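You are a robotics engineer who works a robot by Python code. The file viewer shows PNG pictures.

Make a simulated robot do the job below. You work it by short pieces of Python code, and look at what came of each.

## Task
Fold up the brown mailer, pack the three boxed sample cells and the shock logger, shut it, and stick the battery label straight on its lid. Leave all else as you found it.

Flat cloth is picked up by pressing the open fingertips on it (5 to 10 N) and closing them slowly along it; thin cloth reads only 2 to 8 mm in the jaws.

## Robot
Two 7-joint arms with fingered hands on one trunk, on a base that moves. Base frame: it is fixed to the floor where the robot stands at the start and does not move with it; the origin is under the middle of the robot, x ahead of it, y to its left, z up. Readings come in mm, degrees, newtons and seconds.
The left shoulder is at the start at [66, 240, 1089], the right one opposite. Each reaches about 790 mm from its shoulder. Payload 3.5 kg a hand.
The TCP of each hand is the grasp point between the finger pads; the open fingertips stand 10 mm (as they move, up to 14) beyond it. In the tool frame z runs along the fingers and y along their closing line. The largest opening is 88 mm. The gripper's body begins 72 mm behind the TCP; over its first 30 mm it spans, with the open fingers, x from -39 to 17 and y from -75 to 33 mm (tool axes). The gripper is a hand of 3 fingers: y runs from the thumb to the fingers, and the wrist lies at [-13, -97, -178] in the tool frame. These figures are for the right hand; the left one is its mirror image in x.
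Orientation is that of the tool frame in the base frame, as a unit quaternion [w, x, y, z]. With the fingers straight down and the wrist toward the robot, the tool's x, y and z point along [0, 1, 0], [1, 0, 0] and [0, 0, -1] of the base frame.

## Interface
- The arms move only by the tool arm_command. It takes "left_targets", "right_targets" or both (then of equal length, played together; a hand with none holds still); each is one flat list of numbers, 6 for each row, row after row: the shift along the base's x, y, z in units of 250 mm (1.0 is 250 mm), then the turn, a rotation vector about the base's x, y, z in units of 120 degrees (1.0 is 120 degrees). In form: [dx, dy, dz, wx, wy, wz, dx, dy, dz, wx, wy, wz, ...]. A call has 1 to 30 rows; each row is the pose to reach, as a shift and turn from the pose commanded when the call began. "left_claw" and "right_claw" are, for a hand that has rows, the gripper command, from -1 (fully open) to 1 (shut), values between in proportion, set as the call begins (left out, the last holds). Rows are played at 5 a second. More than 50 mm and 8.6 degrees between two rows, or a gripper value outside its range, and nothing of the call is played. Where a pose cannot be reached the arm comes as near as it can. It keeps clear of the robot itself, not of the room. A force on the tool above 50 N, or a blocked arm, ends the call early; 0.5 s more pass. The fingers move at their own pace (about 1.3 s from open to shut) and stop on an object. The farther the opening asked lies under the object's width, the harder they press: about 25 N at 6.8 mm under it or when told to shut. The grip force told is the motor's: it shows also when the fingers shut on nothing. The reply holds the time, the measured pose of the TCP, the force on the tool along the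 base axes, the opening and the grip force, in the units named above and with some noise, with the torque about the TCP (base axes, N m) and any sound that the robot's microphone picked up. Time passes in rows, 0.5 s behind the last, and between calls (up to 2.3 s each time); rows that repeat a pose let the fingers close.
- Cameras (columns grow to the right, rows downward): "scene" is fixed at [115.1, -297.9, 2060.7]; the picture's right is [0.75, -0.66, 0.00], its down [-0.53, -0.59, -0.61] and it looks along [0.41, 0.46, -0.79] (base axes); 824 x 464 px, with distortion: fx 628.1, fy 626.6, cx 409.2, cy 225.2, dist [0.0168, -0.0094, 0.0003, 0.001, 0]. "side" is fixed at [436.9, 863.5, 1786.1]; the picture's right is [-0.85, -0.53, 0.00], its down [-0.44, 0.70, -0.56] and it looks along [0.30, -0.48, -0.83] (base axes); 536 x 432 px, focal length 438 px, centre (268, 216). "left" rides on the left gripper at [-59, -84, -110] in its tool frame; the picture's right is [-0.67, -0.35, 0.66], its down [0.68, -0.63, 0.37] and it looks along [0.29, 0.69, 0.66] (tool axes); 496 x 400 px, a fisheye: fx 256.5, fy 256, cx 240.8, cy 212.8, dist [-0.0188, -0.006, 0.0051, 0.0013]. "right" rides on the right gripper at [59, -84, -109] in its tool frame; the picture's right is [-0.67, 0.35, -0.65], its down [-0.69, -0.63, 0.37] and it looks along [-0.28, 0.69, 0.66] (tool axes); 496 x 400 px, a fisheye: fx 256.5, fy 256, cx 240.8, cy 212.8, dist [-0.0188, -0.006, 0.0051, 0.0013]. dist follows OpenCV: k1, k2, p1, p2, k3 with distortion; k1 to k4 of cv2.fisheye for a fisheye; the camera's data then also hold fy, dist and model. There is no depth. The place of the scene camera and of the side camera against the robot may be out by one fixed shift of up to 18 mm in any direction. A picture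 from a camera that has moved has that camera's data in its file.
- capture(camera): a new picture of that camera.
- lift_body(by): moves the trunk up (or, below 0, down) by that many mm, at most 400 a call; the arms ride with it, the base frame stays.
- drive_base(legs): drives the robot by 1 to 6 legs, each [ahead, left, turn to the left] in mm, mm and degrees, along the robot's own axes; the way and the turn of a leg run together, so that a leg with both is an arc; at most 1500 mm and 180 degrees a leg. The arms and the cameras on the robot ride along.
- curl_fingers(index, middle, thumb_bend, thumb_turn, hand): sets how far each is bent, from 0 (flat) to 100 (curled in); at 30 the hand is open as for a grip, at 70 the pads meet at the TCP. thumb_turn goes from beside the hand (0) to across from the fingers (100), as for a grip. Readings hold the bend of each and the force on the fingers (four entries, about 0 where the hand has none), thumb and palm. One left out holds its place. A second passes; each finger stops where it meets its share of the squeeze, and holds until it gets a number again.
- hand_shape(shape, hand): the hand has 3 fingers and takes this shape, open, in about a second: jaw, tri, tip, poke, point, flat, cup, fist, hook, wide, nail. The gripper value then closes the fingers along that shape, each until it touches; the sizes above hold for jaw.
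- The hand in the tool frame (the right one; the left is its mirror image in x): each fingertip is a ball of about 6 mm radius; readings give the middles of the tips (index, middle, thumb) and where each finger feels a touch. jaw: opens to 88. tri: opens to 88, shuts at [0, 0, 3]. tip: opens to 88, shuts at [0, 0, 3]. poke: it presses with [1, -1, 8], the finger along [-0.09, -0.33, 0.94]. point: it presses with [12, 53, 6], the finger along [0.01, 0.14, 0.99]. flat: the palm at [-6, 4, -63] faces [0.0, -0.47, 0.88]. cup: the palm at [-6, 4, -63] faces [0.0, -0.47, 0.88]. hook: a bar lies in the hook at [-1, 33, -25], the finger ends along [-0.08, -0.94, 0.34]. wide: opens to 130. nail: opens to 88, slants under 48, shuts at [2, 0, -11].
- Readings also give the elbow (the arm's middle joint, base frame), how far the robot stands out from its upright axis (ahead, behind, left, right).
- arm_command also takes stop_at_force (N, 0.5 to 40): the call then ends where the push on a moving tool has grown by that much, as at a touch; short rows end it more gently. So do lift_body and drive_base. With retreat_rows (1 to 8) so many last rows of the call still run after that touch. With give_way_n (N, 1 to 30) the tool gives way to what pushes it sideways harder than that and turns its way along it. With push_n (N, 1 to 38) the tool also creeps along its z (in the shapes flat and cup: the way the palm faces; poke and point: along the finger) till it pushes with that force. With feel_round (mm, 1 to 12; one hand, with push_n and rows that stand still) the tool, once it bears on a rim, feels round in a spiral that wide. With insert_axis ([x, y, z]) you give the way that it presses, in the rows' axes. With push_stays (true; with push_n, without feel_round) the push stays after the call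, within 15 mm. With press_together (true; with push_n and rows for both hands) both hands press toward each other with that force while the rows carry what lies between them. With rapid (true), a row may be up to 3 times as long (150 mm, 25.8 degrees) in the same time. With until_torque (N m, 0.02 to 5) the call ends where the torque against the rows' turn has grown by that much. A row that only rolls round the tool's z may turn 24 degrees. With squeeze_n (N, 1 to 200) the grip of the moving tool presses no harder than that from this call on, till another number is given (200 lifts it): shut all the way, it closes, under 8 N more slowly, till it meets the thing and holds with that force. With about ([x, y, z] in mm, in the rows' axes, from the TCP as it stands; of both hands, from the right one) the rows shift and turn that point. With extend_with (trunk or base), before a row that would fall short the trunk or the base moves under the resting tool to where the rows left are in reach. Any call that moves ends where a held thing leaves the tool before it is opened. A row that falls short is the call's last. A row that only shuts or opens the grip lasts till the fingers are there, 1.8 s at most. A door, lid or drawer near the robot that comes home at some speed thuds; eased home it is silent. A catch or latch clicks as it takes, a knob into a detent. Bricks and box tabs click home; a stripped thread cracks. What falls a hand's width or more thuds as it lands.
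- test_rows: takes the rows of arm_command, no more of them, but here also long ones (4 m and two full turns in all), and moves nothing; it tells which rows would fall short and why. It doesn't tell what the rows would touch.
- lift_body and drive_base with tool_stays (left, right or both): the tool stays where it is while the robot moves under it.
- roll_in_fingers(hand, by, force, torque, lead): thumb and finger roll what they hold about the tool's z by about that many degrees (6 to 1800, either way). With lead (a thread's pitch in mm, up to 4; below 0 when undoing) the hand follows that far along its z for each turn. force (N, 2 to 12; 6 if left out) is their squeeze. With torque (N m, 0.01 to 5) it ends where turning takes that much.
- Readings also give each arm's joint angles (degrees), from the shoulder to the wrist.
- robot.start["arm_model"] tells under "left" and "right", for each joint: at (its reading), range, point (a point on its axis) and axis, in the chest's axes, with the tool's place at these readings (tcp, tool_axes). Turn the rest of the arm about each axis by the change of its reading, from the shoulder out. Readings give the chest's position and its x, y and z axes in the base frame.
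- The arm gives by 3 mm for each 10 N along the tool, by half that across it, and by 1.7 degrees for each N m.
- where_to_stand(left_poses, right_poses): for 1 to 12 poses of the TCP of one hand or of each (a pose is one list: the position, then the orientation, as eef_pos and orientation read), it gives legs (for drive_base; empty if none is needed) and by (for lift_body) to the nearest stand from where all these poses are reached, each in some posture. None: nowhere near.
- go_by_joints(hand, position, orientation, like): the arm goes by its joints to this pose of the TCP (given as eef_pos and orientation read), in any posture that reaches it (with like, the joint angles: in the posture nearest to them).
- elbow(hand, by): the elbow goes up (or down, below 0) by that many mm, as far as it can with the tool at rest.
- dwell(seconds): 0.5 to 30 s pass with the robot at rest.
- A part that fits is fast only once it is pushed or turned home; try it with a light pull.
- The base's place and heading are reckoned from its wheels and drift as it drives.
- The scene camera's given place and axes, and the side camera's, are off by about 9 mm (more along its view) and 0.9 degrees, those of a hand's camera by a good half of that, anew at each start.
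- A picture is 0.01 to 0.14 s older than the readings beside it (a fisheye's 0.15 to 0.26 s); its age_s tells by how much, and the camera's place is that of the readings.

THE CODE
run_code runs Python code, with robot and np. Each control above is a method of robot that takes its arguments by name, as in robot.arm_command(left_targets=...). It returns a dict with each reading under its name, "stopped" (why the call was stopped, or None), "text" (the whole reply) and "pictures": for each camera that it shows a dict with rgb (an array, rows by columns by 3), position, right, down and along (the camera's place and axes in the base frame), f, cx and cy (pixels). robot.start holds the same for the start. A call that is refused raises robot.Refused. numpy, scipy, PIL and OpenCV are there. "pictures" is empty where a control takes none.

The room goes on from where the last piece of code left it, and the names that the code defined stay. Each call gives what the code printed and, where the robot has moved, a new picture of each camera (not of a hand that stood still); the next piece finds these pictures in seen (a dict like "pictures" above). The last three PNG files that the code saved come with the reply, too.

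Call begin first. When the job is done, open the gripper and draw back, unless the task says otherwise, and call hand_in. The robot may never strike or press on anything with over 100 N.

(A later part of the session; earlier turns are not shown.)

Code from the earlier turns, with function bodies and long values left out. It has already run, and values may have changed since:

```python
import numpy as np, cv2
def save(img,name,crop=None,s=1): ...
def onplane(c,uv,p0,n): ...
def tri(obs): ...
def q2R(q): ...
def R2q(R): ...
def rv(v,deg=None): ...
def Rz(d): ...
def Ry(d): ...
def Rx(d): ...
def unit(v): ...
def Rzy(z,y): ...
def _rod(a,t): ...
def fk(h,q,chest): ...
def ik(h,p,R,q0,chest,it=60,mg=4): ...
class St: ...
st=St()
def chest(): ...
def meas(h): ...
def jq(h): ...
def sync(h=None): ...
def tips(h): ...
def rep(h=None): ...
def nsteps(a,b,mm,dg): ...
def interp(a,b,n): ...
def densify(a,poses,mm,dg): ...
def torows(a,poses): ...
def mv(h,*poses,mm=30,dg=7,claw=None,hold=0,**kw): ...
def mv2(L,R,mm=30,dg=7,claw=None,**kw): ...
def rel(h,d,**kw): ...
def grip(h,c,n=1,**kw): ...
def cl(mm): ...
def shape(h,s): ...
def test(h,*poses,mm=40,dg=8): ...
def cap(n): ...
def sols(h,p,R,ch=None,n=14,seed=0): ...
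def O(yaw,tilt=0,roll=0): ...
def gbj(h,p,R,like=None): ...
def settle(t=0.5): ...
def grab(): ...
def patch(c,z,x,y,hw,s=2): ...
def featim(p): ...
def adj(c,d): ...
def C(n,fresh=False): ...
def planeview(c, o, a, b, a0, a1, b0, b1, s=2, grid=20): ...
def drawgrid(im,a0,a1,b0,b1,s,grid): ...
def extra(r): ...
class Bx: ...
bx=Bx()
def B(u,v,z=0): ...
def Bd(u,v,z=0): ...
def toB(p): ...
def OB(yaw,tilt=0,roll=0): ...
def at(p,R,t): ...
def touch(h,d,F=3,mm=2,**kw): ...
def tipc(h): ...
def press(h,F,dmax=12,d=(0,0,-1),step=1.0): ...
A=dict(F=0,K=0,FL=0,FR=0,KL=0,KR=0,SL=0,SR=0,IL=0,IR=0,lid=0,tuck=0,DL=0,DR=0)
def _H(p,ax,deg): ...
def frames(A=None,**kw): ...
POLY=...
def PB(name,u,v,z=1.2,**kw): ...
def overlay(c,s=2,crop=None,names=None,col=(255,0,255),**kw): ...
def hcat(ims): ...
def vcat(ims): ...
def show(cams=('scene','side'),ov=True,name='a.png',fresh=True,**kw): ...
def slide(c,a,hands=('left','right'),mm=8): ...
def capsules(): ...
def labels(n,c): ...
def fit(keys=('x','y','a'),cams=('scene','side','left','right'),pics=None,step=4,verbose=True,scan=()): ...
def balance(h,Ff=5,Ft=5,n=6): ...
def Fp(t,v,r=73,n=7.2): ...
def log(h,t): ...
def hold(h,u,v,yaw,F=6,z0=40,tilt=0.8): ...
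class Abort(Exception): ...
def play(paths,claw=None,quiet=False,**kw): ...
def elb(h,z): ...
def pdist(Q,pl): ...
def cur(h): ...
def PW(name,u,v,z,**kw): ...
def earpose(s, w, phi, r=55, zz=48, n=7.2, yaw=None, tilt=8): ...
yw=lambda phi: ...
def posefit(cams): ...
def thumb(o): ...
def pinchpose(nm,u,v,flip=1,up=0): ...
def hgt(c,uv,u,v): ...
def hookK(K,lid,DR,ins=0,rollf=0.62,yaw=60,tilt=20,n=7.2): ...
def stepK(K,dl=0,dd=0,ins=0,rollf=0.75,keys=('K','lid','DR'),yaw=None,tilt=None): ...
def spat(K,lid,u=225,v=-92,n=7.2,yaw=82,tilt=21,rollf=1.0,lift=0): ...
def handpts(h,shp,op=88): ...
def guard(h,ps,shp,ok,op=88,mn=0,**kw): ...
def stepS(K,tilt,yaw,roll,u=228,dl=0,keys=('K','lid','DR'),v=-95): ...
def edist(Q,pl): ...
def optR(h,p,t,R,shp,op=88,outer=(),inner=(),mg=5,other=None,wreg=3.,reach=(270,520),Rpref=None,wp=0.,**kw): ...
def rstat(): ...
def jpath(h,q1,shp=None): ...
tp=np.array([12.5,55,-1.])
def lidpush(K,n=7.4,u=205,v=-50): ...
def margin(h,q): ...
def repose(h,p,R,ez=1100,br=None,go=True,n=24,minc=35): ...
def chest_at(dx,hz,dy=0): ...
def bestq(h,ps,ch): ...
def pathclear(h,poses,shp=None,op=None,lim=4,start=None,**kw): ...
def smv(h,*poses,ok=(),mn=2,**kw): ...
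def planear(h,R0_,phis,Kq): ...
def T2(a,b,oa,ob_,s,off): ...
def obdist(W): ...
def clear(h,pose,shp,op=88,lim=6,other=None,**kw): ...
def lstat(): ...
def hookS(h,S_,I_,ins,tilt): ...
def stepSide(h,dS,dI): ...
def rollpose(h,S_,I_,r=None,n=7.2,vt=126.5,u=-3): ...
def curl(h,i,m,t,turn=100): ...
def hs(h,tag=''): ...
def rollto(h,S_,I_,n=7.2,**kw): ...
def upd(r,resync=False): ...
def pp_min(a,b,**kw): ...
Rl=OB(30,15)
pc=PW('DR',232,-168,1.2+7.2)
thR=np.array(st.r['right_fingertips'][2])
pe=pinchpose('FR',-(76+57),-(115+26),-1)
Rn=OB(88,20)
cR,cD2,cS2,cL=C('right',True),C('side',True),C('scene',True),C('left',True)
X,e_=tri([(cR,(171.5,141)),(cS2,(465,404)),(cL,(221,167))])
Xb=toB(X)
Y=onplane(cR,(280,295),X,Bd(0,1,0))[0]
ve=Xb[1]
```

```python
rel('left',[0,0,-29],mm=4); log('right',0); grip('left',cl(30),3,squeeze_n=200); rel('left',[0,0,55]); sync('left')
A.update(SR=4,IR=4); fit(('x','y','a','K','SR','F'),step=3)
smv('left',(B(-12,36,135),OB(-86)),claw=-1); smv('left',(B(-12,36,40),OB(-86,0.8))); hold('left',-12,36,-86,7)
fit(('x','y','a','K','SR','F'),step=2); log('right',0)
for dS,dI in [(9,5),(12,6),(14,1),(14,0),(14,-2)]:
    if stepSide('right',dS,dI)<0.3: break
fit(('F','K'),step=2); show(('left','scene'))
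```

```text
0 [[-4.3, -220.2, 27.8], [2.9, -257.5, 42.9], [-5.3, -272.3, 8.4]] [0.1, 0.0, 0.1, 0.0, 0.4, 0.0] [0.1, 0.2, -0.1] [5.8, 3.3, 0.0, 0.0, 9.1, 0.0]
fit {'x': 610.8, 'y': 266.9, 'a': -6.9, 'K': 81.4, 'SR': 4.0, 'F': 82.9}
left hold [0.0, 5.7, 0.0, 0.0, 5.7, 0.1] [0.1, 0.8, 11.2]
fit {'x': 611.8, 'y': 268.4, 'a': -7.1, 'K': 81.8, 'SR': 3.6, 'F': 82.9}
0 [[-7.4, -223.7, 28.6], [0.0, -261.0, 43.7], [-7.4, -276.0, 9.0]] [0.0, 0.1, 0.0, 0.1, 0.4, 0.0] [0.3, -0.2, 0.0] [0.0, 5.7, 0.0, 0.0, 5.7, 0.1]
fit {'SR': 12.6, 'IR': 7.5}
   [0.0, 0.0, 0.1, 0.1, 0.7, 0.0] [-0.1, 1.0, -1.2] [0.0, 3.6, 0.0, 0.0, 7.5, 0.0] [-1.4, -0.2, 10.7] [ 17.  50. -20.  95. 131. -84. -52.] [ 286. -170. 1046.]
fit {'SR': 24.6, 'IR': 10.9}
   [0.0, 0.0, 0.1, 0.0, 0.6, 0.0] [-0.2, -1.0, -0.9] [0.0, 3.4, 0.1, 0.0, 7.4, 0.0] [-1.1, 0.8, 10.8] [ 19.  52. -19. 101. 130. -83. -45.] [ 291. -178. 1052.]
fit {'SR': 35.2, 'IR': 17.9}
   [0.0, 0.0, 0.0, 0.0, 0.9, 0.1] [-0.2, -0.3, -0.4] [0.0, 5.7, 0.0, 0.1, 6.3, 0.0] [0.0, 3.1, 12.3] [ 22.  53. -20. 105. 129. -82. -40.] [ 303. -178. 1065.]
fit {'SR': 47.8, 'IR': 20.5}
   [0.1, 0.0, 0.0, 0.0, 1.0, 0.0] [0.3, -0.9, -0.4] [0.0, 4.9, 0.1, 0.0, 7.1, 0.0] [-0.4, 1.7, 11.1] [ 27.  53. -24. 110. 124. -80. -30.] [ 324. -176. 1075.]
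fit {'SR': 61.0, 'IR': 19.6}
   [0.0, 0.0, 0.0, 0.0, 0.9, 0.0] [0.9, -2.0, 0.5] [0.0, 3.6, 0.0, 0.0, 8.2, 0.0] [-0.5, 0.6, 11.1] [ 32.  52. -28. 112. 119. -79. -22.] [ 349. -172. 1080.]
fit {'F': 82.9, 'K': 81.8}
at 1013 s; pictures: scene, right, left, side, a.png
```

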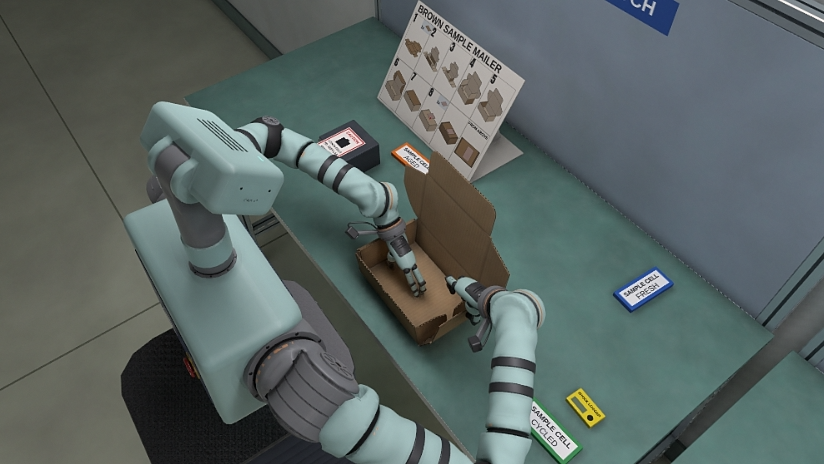

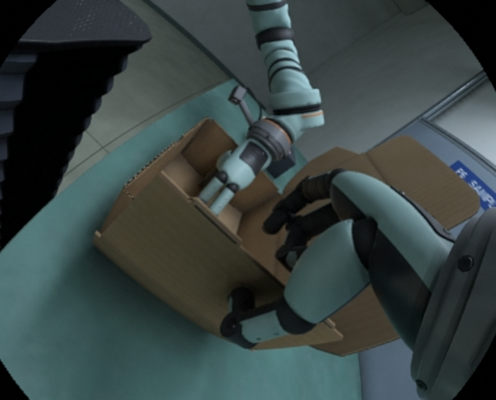

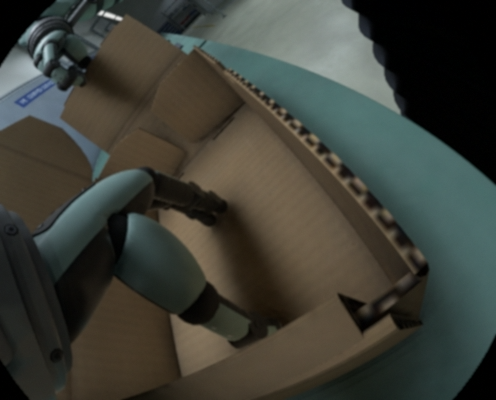

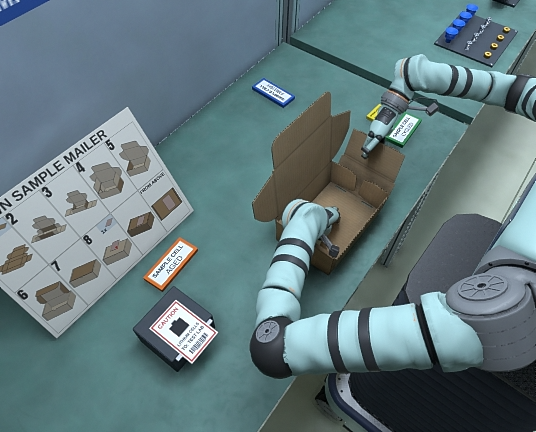

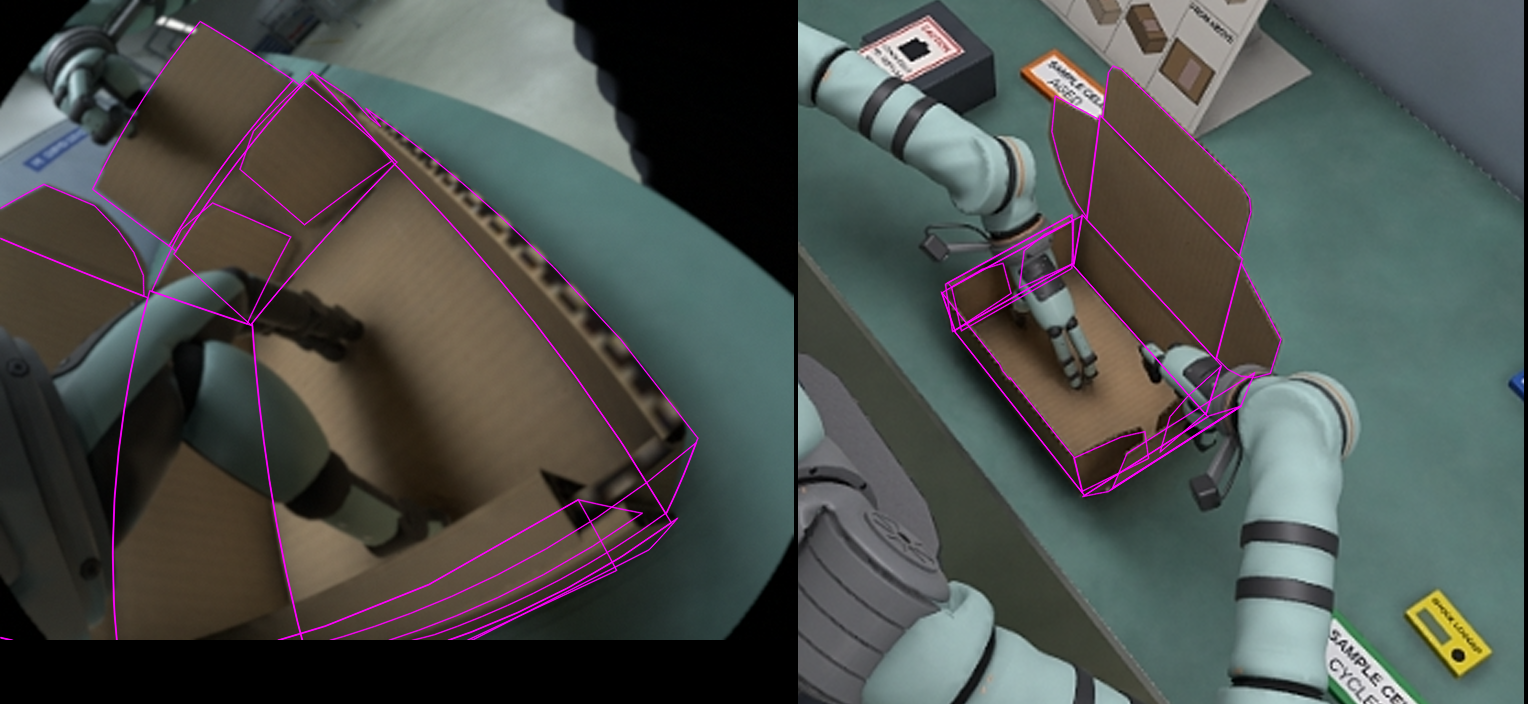

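```python
A['FR']=A['KR']=88
def hk(h,S_,I_,ins=None):
    al=S_+I_; return hookS(h,S_,I_,ins or 11+min(al,90)*0.1,20-max(0,al-50)*0.2)
for S_,I_ in [(73,16),(84,14),(90,20),(90,36),(90,54),(90,72)]:
    ps=hk('right',S_,I_); guard('right',ps,'nail',lambda k:k in('thumb2-IR','thumb1-IR'),op=44,mn=-1,SR=S_,IR=I_)
    mv('right',ps,mm=6,dg=4); rstat()
    if not 0.25<st.r['right_finger forces'][4]<6: raise Abort('force')
A.update(SR=90,IR=72); show(('left','side'))
for S_,I_ in [(90,55),(86,42),(76,36),(68,33)]:
    mv('right',hk('right',S_,I_,18),mm=7,dg=4)
rstat()
p,R=st.cmd['right']; mv('right',(p+Bd(0,-18,-3),None),(p+Bd(0,-30,50),None),(p+Bd(0,-100,60),None),mm=12)
shape('right','jaw'); grip('right',-1,2); A.update(SR=69,IR=31); fit(('x','y','a','F','K','SR','IR'),step=2)
```

```text
[0.1, 0.1, 0.1, 0.1, 0.6, 0.0] [1.0, -0.4, 0.4] [0.1, 5.0, 0.0, 0.1, 6.7, 0.0] [0.0, 1.9, 11.9] [ 37.  50. -32. 114. 115. -79. -16.] [ 370. -164. 1084.]
   [0.0, 0.0, 0.0, 0.0, 0.6, 0.1] [0.7, -0.9, -0.2] [0.0, 4.8, 0.0, 0.0, 7.0, 0.0] [0.4, 2.4, 11.3] [ 41.  48. -35. 114. 111. -79. -10.] [ 392. -151. 1086.]
   [0.1, 0.0, 0.1, 0.0, 1.3, 0.1] [0.6, -0.7, -0.3] [0.0, 4.6, 0.0, 0.0, 6.7, 0.1] [0.1, 1.6, 12.2] [ 44.  44. -38. 114. 107. -80.  -5.] [ 410. -133. 1086.]
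   [0.0, 0.0, 0.1, 0.0, 2.1, 0.1] [-1.4, -2.1, 0.2] [0.0, 3.4, 0.0, 0.0, 7.5, 0.0] [-0.1, 0.3, 11.8] [ 47.  42. -42. 112. 104. -82.  -2.] [ 426. -120. 1088.]
   [0.1, 0.0, 0.0, 0.0, 2.1, 0.0] [0.0, -1.9, 1.4] [0.0, 4.6, 0.1, 0.1, 7.0, 0.0] [-0.5, 0.6, 12.2] [ 50.  39. -46. 110. 101. -83.   2.] [ 438. -105. 1090.]
   [0.1, 0.1, 0.0, 0.0, 1.9, 0.0] [-0.9, -1.0, 1.5] [0.0, 4.8, 0.0, 0.0, 6.0, 0.0] [0.3, 0.6, 11.0] [ 52.  36. -50. 108.  98. -85.   5.] [ 449.  -89. 1085.]
   [0.1, 0.0, 0.1, 0.0, 0.0, 0.0] [0.1, -0.5, 0.3] [0.0, 4.6, 0.0, 0.0, 7.1, 0.0] [-0.6, 0.9, 11.7] [ 39.  50. -34. 114. 113. -79. -13.] [ 380. -157. 1090.]
fit {'x': 611.0, 'y': 268.4, 'a': -6.9, 'F': 82.9, 'K': 81.8, 'SR': 62.2, 'IR': 39.2}
at 1036 s; pictures: scene, right, side, a.png
```

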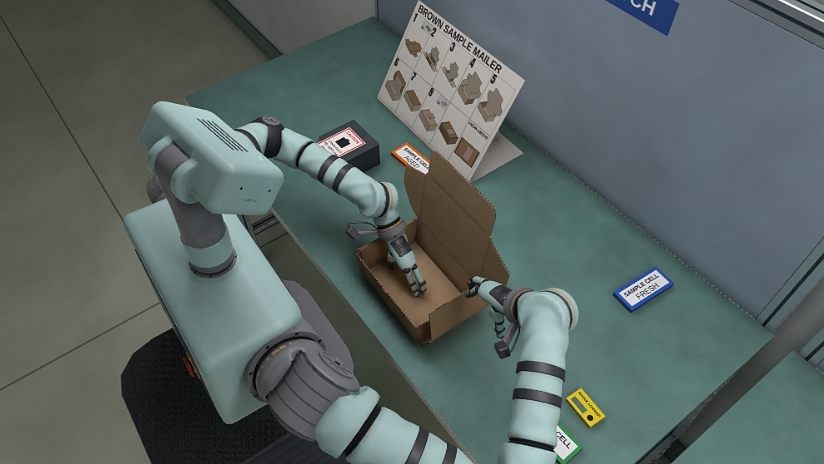

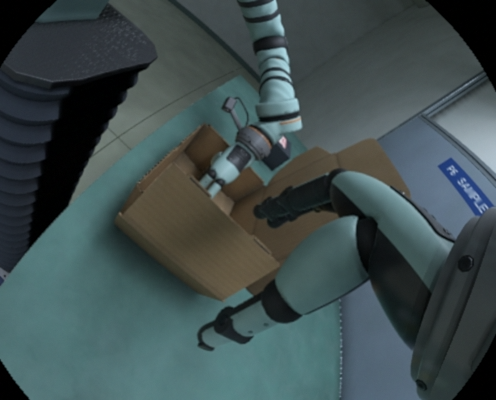

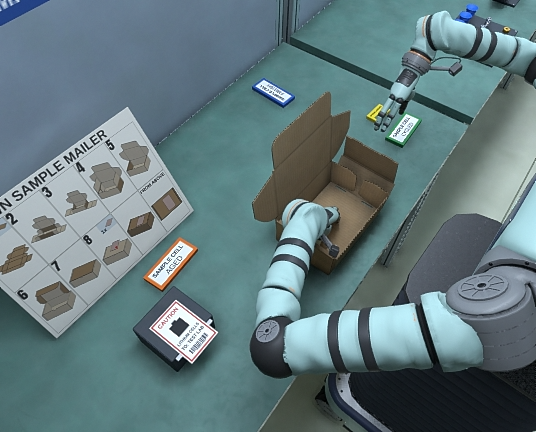

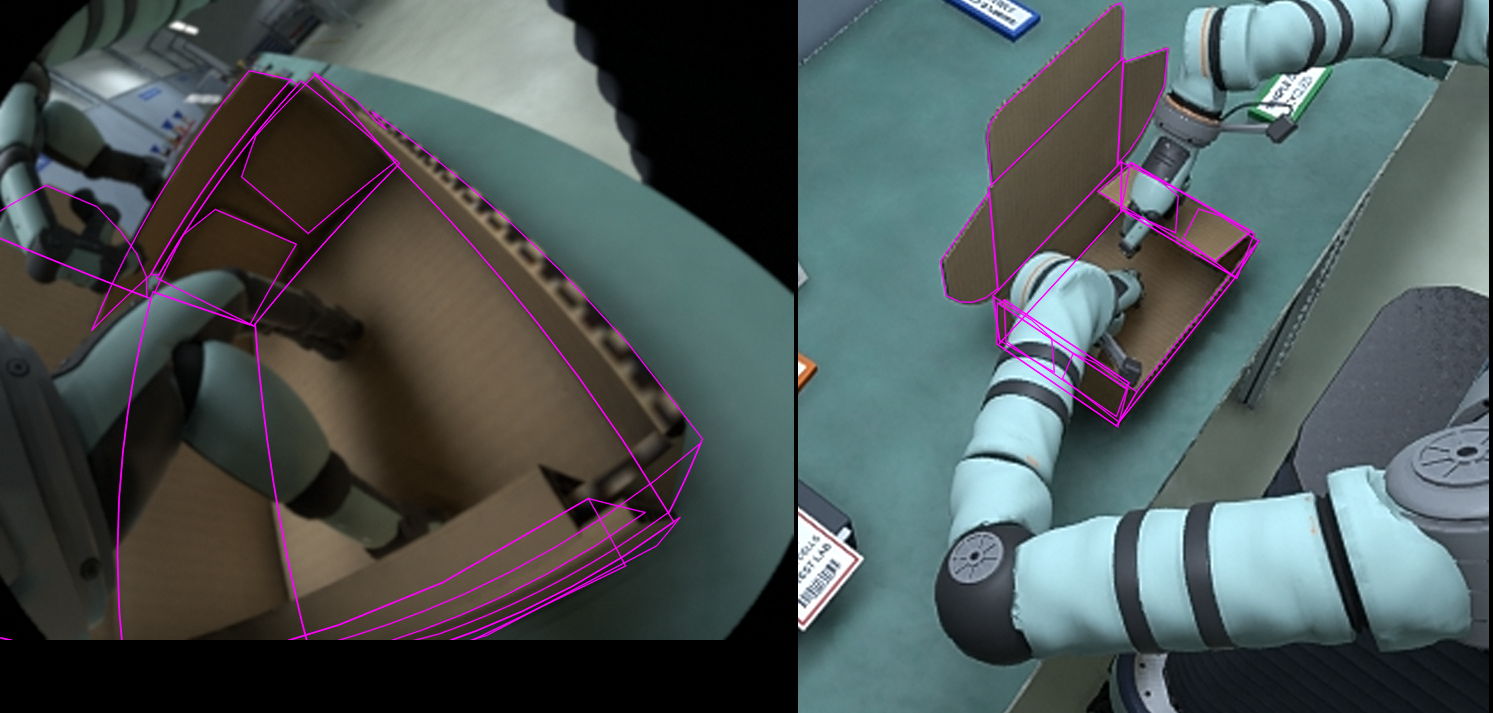

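```python
S0,I0=A['SR'],A['IR']
for S_,I_ in [(89,90),(89,107),(89,125),(89,143)]:
    ps,o,_=rollpose('right',S_,I_); print({k:v for k,v in clear('right',ps,'jaw',op=o,lim=8,other=cur('left'),SR=S_,IR=I_).items() if 'OTHER' in k})
ps,o,_=rollpose('right',S0,I0,n=24); smv('right',(ps[0]+[0,0,30],ps[1]),ps,mm=15)
for S_,I_,n in [(S0,I0,8),(76,I0+2,7.2),(89,44,7.2),(89,56,7.2),(89,67,7.2),(89,78,7.2),(89,88,7.2),(89,98,7.2),(89,107,7.2),(89,116,7.2),(89,125,7.2),(89,134,7.2),(89,143,7.2),(89,151,7.2)]:
    if rollto('right',S_,I_,n,vt=126)>9: break
A.update(SR=89,IR=I_); show(('left','side'))
```

```text
{}
{}
{}
{}
39.25 o88 [33.0, 30.0, 33.0, 97.0] [[-159.0, 137.0], [-154.0, 138.0], [-246.0, 99.0]] [0.1, 0.1, 0.0, 0.0, 0.1, 0.0] [-0.5, 0.3, 0.4] [0.0, 4.4, 0.1, 0.0, 7.2, 0.0] []
41.25 o88 [33.0, 30.0, 33.0, 97.0] [[-122.0, 140.0], [-118.0, 142.0], [-210.0, 102.0]] [0.0, 0.1, 0.0, 0.1, 0.0, 0.0] [-0.2, -0.1, 0.4] [0.0, 4.4, 0.1, 0.0, 7.2, 0.1] []
44 o88 [33.0, 30.0, 30.0, 97.0] [[-87.0, 136.0], [-82.0, 138.0], [-174.0, 97.0]] [0.1, 0.3, 0.0, 0.0, 0.0, 0.0] [0.7, 0.0, 0.0] [0.0, 5.3, 0.0, 0.0, 5.9, 0.0] []
56 o88 [33.0, 30.0, 30.0, 97.0] [[-78.0, 126.0], [-73.0, 128.0], [-164.0, 85.0]] [0.1, 0.8, 0.0, 0.0, 0.0, 0.0] [1.1, 0.3, 0.2] [0.0, 4.7, 0.0, 0.1, 6.1, 0.1] []
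67 o84 [34.0, 32.0, 34.0, 98.0] [[-70.0, 117.0], [-67.0, 120.0], [-152.0, 75.0]] [0.5, 0.5, 0.0, 0.0, 0.0, 0.0] [0.6, -1.0, 1.1] [0.1, 4.2, 0.0, 0.0, 7.5, 0.0] []
78 o77 [35.0, 34.0, 34.0, 98.0] [[-62.0, 110.0], [-62.0, 110.0], [-141.0, 66.0]] [0.0, 1.4, 0.0, 0.0, 0.0, 0.0] [0.3, -0.8, 1.5] [0.0, 4.1, 0.0, 0.0, 7.3, 0.1] []
88 o68 [39.0, 39.0, 38.0, 98.0] [[-58.0, 96.0], [-58.0, 96.0], [-128.0, 56.0]] [0.2, 1.0, 0.0, 0.0, 0.1, 0.1] [-0.1, -0.2, 1.3] [0.1, 4.4, 0.1, 0.1, 7.6, 0.1] []
98 o66 [41.0, 39.0, 41.0, 99.0] [[-57.0, 88.0], [-56.0, 88.0], [-129.0, 52.0]] [0.3, 1.3, 0.0, 0.1, 0.0, 0.0] [-0.8, -0.1, 1.9] [0.0, 4.2, 0.0, 0.0, 7.3, 0.0] []
107 o64 [41.0, 41.0, 41.0, 99.0] [[-57.0, 79.0], [-58.0, 79.0], [-128.0, 49.0]] [0.2, 1.3, 0.0, 0.0, 0.0, 0.1] [1.2, 1.5, 0.5] [0.1, 5.1, 0.1, 0.1, 6.8, 0.0] []
116 o60 [43.0, 43.0, 45.0, 99.0] [[-60.0, 70.0], [-60.0, 70.0], [-129.0, 45.0]] [0.8, 0.9, 0.1, 0.1, 0.0, 0.1] [-0.3, 0.7, 2.1] [0.1, 4.3, 0.0, 0.1, 7.3, 0.1] []
125 o54 [46.0, 46.0, 48.0, 100.0] [[-65.0, 61.0], [-63.0, 61.0], [-125.0, 44.0]] [1.4, 0.2, 0.0, 0.0, 1.8, 0.1] [0.7, -0.8, 2.5] [0.0, 4.0, 0.0, 0.1, 7.5, 0.1] []
134 o48 [48.0, 48.0, 51.0, 100.0] [[-67.0, 54.0], [-67.0, 55.0], [-125.0, 41.0]] [1.5, 0.5, 0.1, 0.1, 1.4, 0.0] [-0.2, 0.1, 2.9] [0.0, 5.0, 0.0, 0.1, 6.5, 0.0] []
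143 o41 [52.0, 52.0, 54.0, 100.0] [[-76.0, 44.0], [-76.0, 46.0], [-125.0, 37.0]] [1.4, 0.5, 0.0, 0.0, 2.5, 0.1] [-0.7, -0.9, 3.1] [0.1, 3.9, 0.1, 0.0, 7.4, 0.0] []
151 o35 [55.0, 55.0, 56.0, 100.0] [[-82.0, 43.0], [-81.0, 44.0], [-125.0, 38.0]] [1.2, 0.4, 0.1, 0.0, 1.3, 0.0] [-1.0, 0.6, 2.3] [0.0, 5.3, 0.0, 0.0, 6.3, 0.0] []
at 1064 s; pictures: scene, right, side, a.png
```

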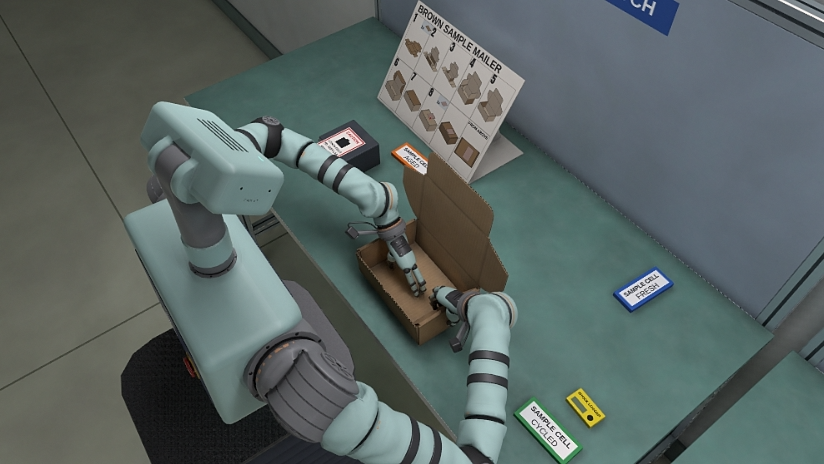

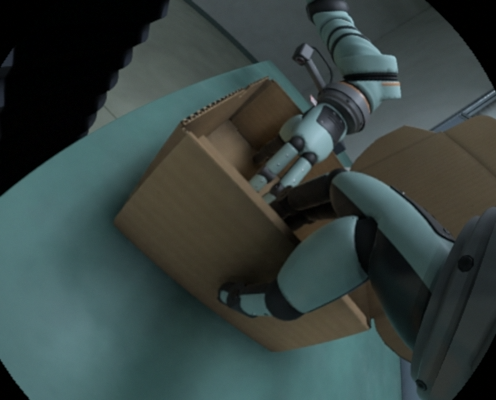

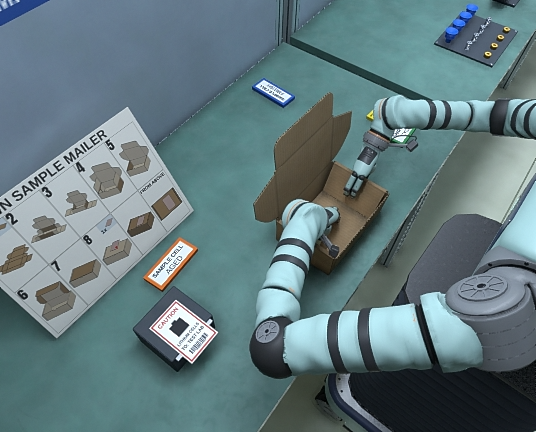

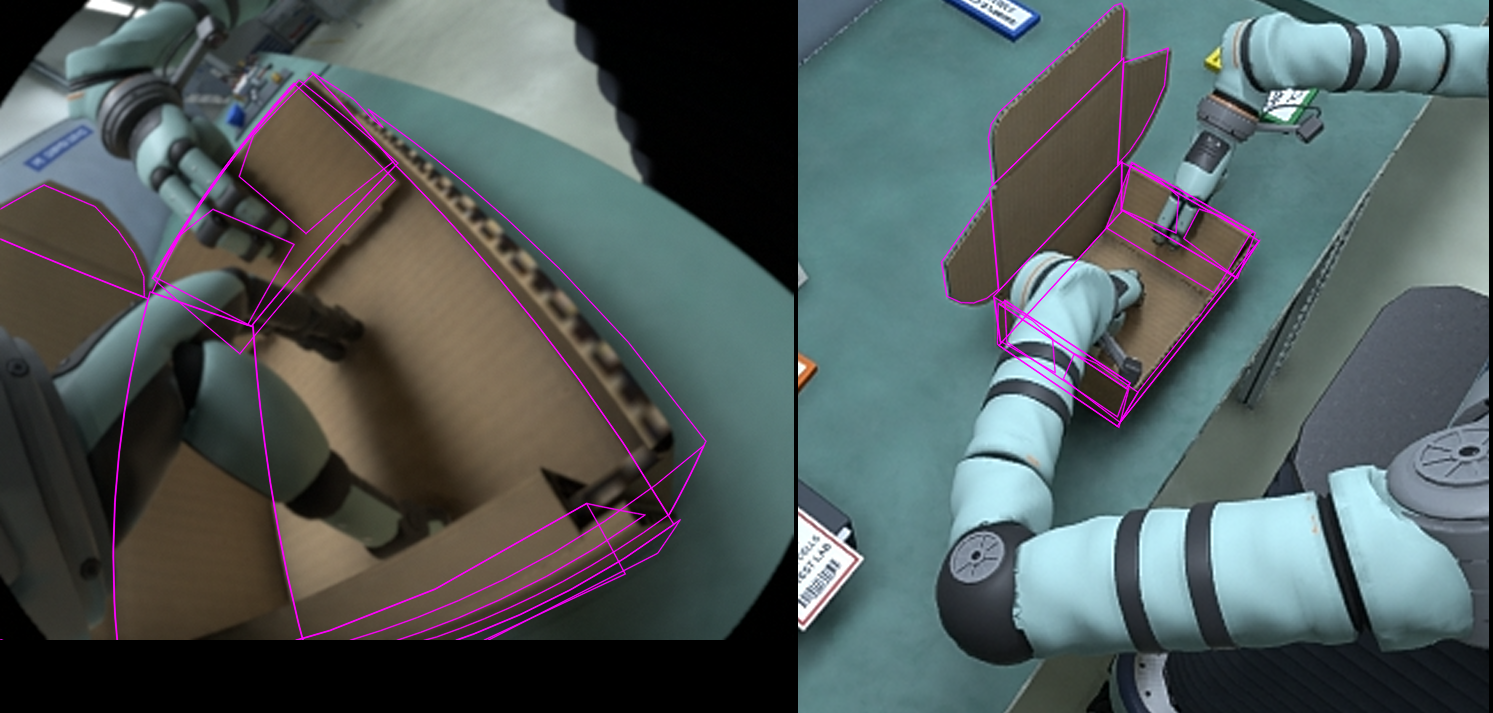

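```python
import inspect
for I_ in (158,164,170,175,180):
    f=rollto('right',90,I_,vt=126)
    if f>12: print('stop',f); break
print([l for l in st.r['text'].split('\n') if 'ound' in l])
```

```text
158 o30 [58.0, 57.0, 58.0, 100.0] [[-88.0, 38.0], [-87.0, 37.0], [-125.0, 33.0]] [1.4, 0.1, 0.0, 0.0, 1.8, 0.1] [0.6, -0.5, 2.7] [0.1, 4.0, 0.0, 0.1, 7.3, 0.0] []
164 o25 [59.0, 59.0, 61.0, 100.0] [[-91.0, 35.0], [-91.0, 35.0], [-125.0, 32.0]] [1.7, 0.2, 0.0, 0.0, 1.7, 0.0] [1.0, -0.6, 2.2] [0.0, 3.3, 0.0, 0.0, 7.9, 0.0] []
170 o19 [60.0, 60.0, 62.0, 100.0] [[-93.0, 35.0], [-92.0, 35.0], [-124.0, 33.0]] [5.3, 2.8, 0.0, 0.1, 5.2, 0.0] [0.4, 3.2, 1.7] [0.0, 4.9, 0.1, 0.0, 6.4, 0.0] []
175 o15 [61.0, 60.0, 63.0, 100.0] [[-97.0, 34.0], [-97.0, 34.0], [-126.0, 32.0]] [13.1, 6.8, 0.0, 0.0, 12.6, 0.1] [1.3, 6.1, 5.9] [0.0, 4.3, 0.1, 0.0, 6.9, 0.0] []
stop 13.1
[]
at 1071 s; pictures: scene, right, side
```

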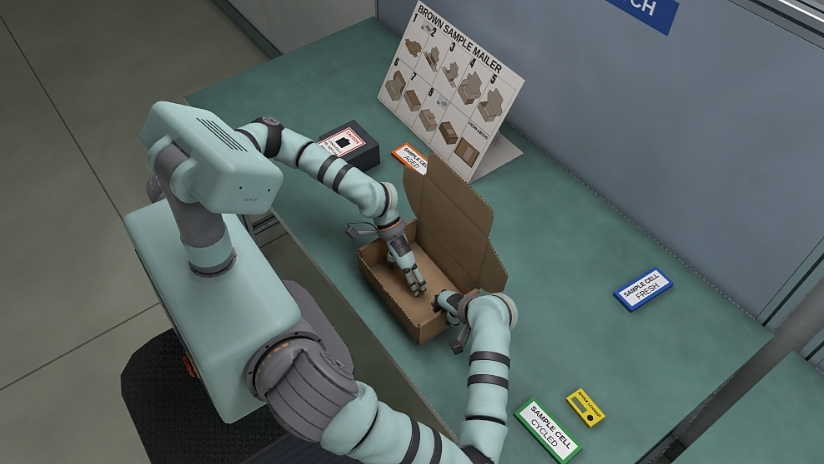

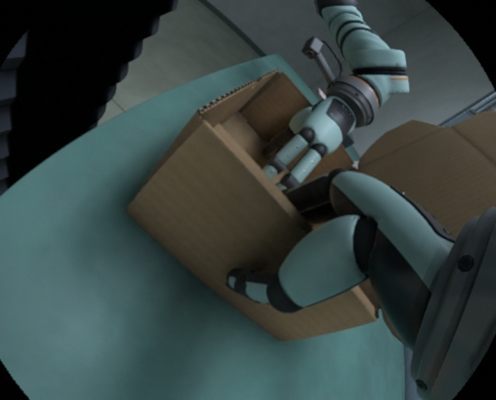

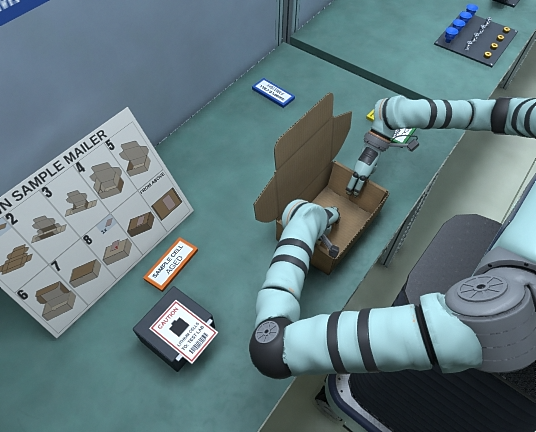

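```python
cs=C('side'); cl_=C('left'); cr=C('right')
save(cs['rgb'],'a.png',(320,150,420,240),8)
save(cl_['rgb'],'b.png',None,2)
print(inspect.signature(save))
print(toB(np.array(st.r['right_eef_pos'])), bx.c, bx.a)
print(st.r['right_fingertips'],st.r['right_finger forces'],st.r['right_touch'])
```

```text
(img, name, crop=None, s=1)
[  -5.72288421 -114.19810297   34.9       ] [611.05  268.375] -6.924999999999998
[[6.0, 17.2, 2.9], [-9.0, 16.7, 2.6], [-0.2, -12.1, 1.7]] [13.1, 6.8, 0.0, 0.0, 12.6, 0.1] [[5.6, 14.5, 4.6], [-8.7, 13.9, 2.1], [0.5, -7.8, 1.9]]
at 1071 s; pictures: a.png, b.png
```

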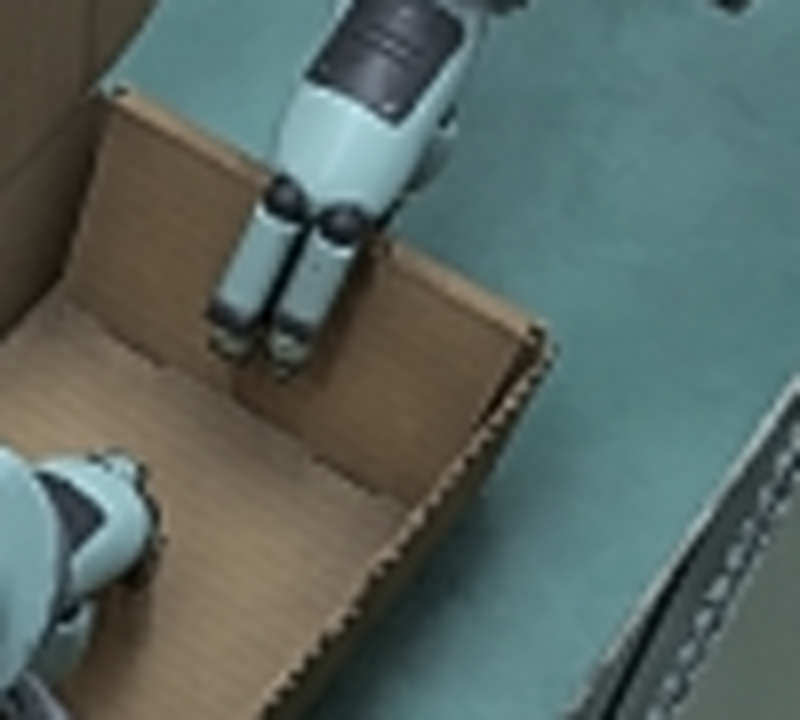

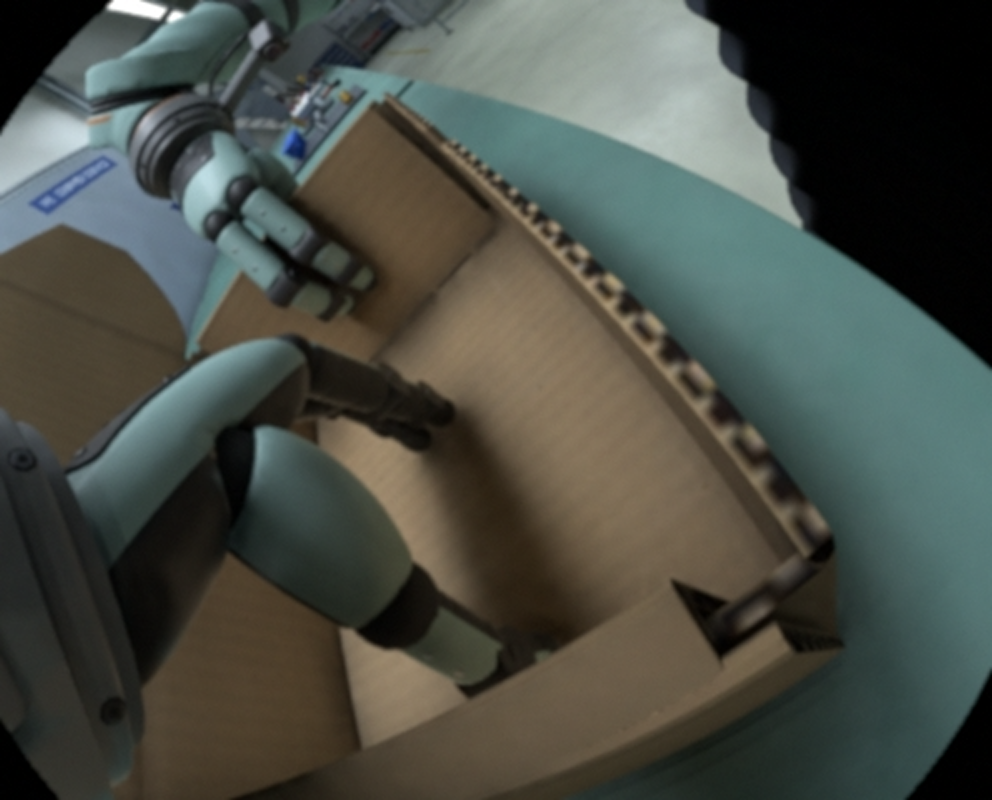

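```python
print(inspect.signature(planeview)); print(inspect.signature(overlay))
print({k:np.round(v,1).tolist() for k,v in POLY.items() if k in('IR','SR','B','base','FR')} if isinstance(POLY,dict) else POLY)
img=planeview(cl_,B(0,0,2.3),Bd(1,0,0),Bd(0,1,0),-85,85,-130,-60,6,10)
save(img,'a.png')
img=planeview(cs,B(0,0,2.3),Bd(1,0,0),Bd(0,1,0),-85,85,-130,-60,6,10)
save(img,'b.png')
save(cl_['rgb'],'c.png',(160,40,280,200),7)
```

```text
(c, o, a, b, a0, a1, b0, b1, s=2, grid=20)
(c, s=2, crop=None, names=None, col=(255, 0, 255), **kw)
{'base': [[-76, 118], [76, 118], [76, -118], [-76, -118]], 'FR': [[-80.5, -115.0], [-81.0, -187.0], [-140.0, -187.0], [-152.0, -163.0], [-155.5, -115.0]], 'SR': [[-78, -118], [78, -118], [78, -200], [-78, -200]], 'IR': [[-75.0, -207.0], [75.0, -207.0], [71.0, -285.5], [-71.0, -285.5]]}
at 1071 s; pictures: a.png, b.png, c.png
```

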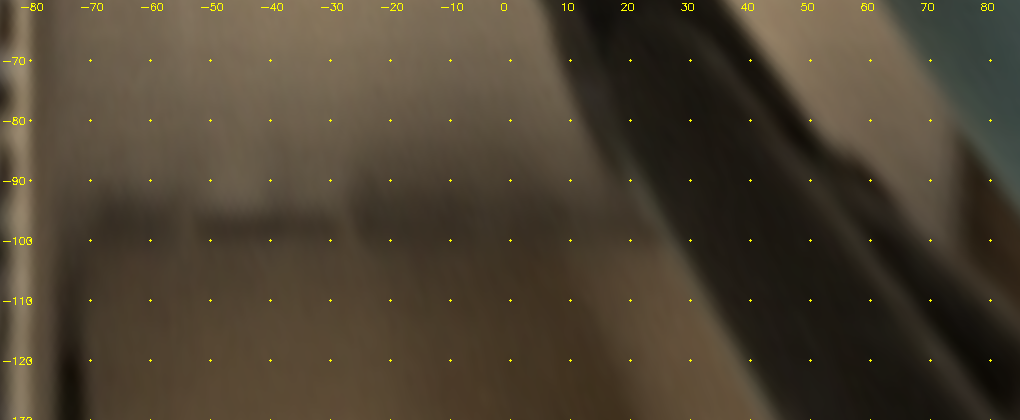

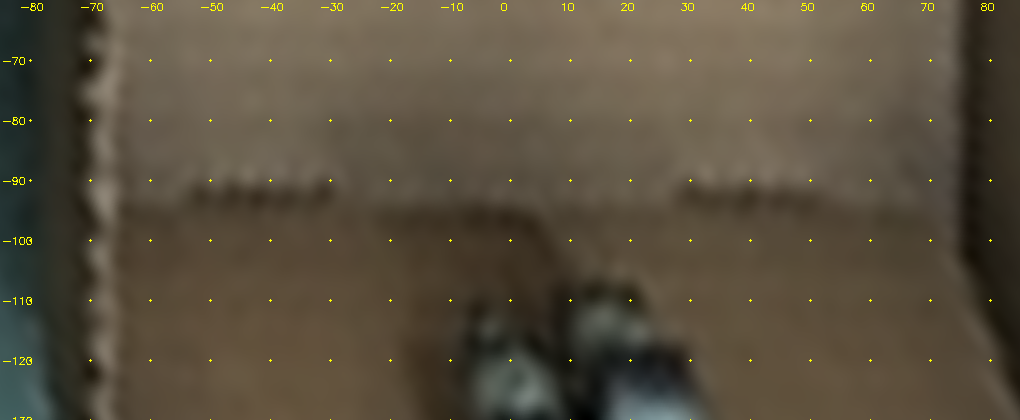

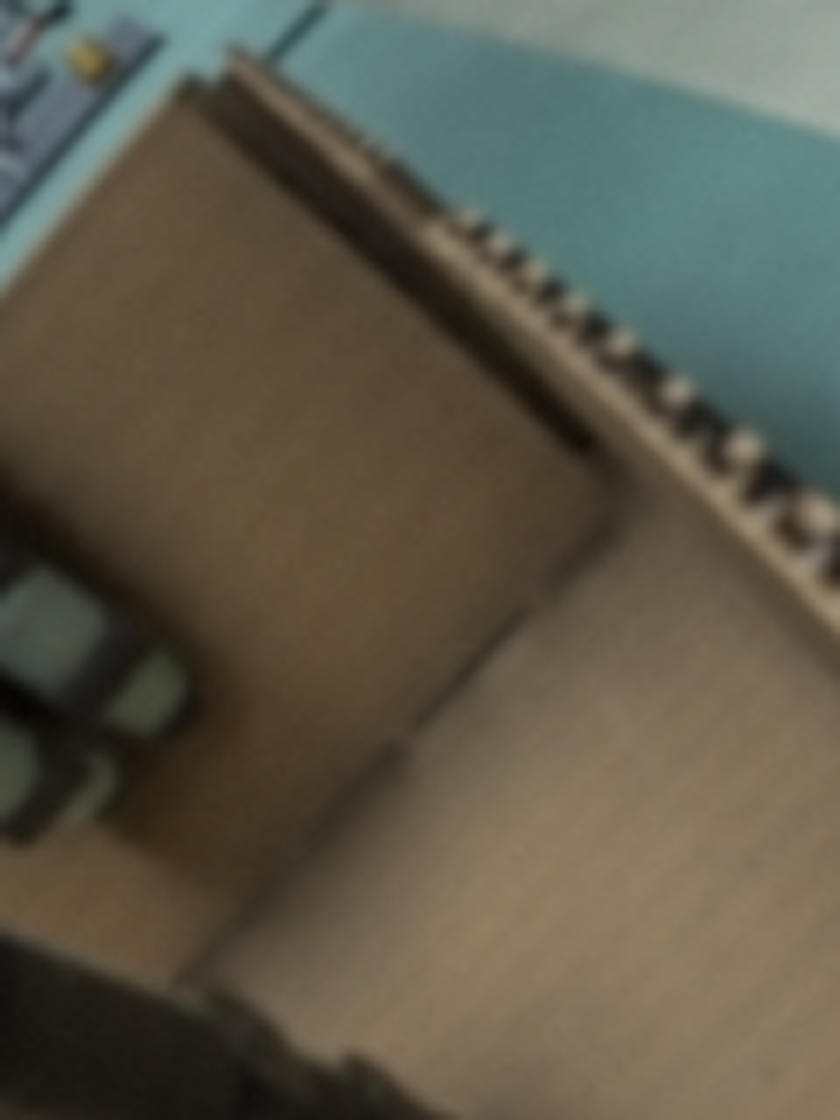

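```python
f=rollto('right',90,179,vt=126.5)
print(st.r['right_opening'], st.r['right_gripper_force'])
cl_=C('left'); cs=C('side')
save(vcat([planeview(c_,B(0,0,2.3),Bd(1,0,0),Bd(0,1,0),-85,85,-130,-70,5,10) for c_ in (cl_,cs)]),'a.png')
```

```text
179 o12 [63.0, 63.0, 64.0, 100.0] [[-99.0, 34.0], [-100.0, 35.0], [-124.0, 32.0]] [15.7, 7.8, 0.0, 0.0, 17.3, 0.1] [-1.4, 5.5, 3.6] [0.0, 5.8, 0.0, 0.0, 5.6, 0.0] []
18.3 25.4
at 1074 s; pictures: scene, side, a.png
```

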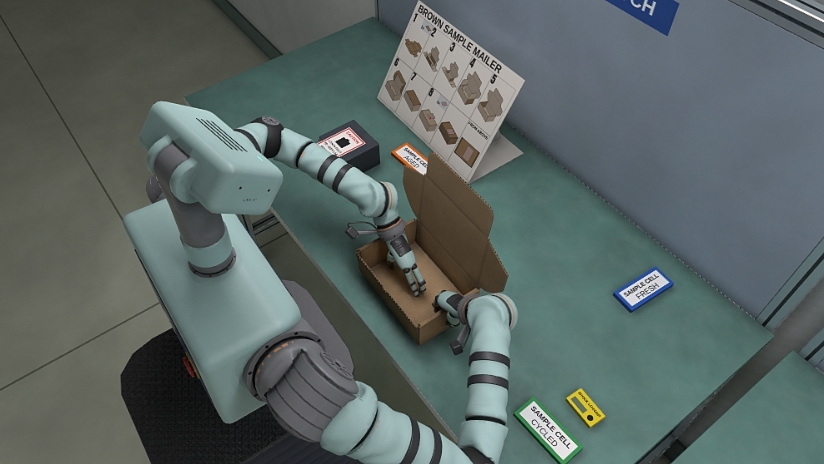

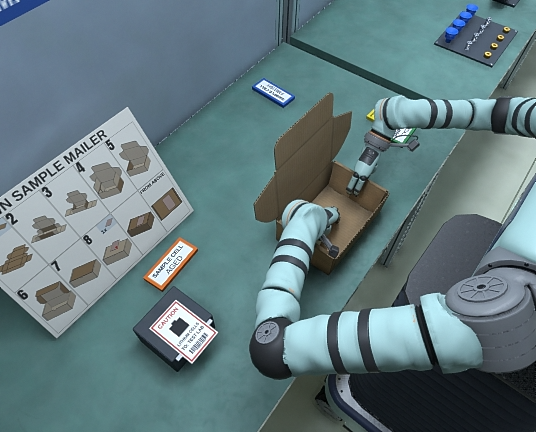

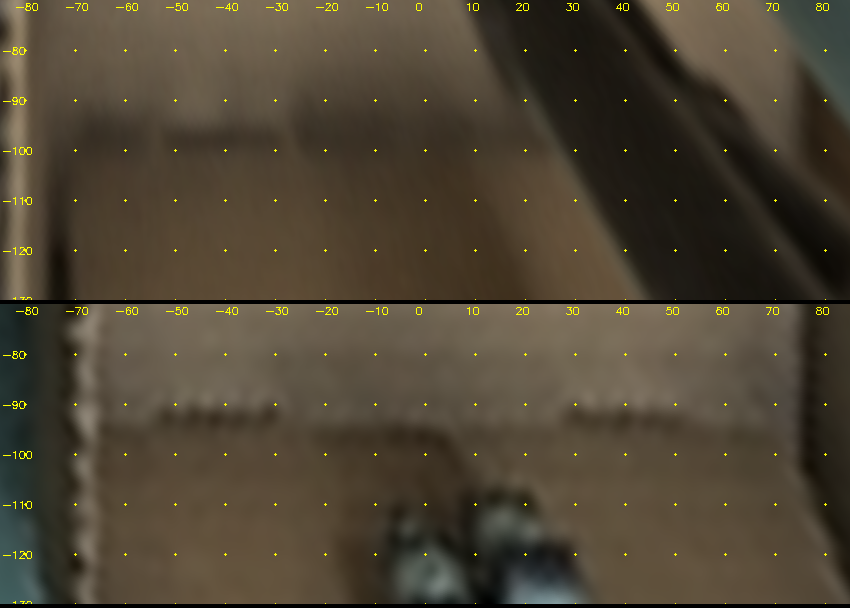

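```python
def rotabout(pose,pt,axis,deg):
    Rr=rv(unit(axis)*np.radians(deg)) if False else None
    from scipy.spatial.transform import Rotation as Ro
    Rr=Ro.from_rotvec(unit(np.array(axis,float))*np.radians(deg)).as_matrix()
    return (pt+Rr@(pose[0]-pt),Rr@pose[1])
p0=st.cmd['right']
q=rotabout(p0,B(0,-118,1),Bd(1,0,0),4)
print(toB(p0[0]),toB(q[0]),p0[1][:,2],q[1][:,2])
for dg_ in (2.5,5):
    mv('right',rotabout(p0,B(0,-118,1),Bd(1,0,0),dg_),mm=3,dg=1.5,hold=3); hs('right',f'lean{dg_}'); print(st.r['right_opening'],st.r['right_gripper_force'],st.r['right_torque'])
cl_=C('left'); cs=C('side')
save(vcat([planeview(c_,B(0,0,2.3),Bd(1,0,0),Bd(0,1,0),-85,85,-130,-70,5,10) for c_ in (cl_,cs)]),'a.png')
```

```text
[  -5.         -115.01397571   33.12342099] [  -5.         -117.26206609   33.25346448] [ 0.01274251  0.10491458 -0.9943996 ] [ 0.0210749   0.17351878 -0.98460504]
lean2.5 [63.0, 63.0, 64.0, 100.0] [[-103.0, 35.0], [-102.0, 36.0], [-126.0, 32.0]] [13.5, 7.4, 0.0, 0.0, 15.5, 0.0] [-0.5, 5.1, 5.4] [0.1, 3.9, 0.0, 0.0, 7.1, 0.0] []
18.1 23.2 [0.06, -0.02, 0.04]
lean5 [64.0, 64.0, 64.0, 100.0] [[-103.0, 34.0], [-102.0, 35.0], [-126.0, 32.0]] [13.2, 6.4, 0.1, 0.0, 14.2, 0.0] [-1.5, 5.3, 5.7] [0.0, 4.4, 0.0, 0.0, 6.8, 0.1] []
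17.8 21.0 [-0.01, 0.0, 0.0]
at 1079 s; pictures: scene, right, side, a.png
```

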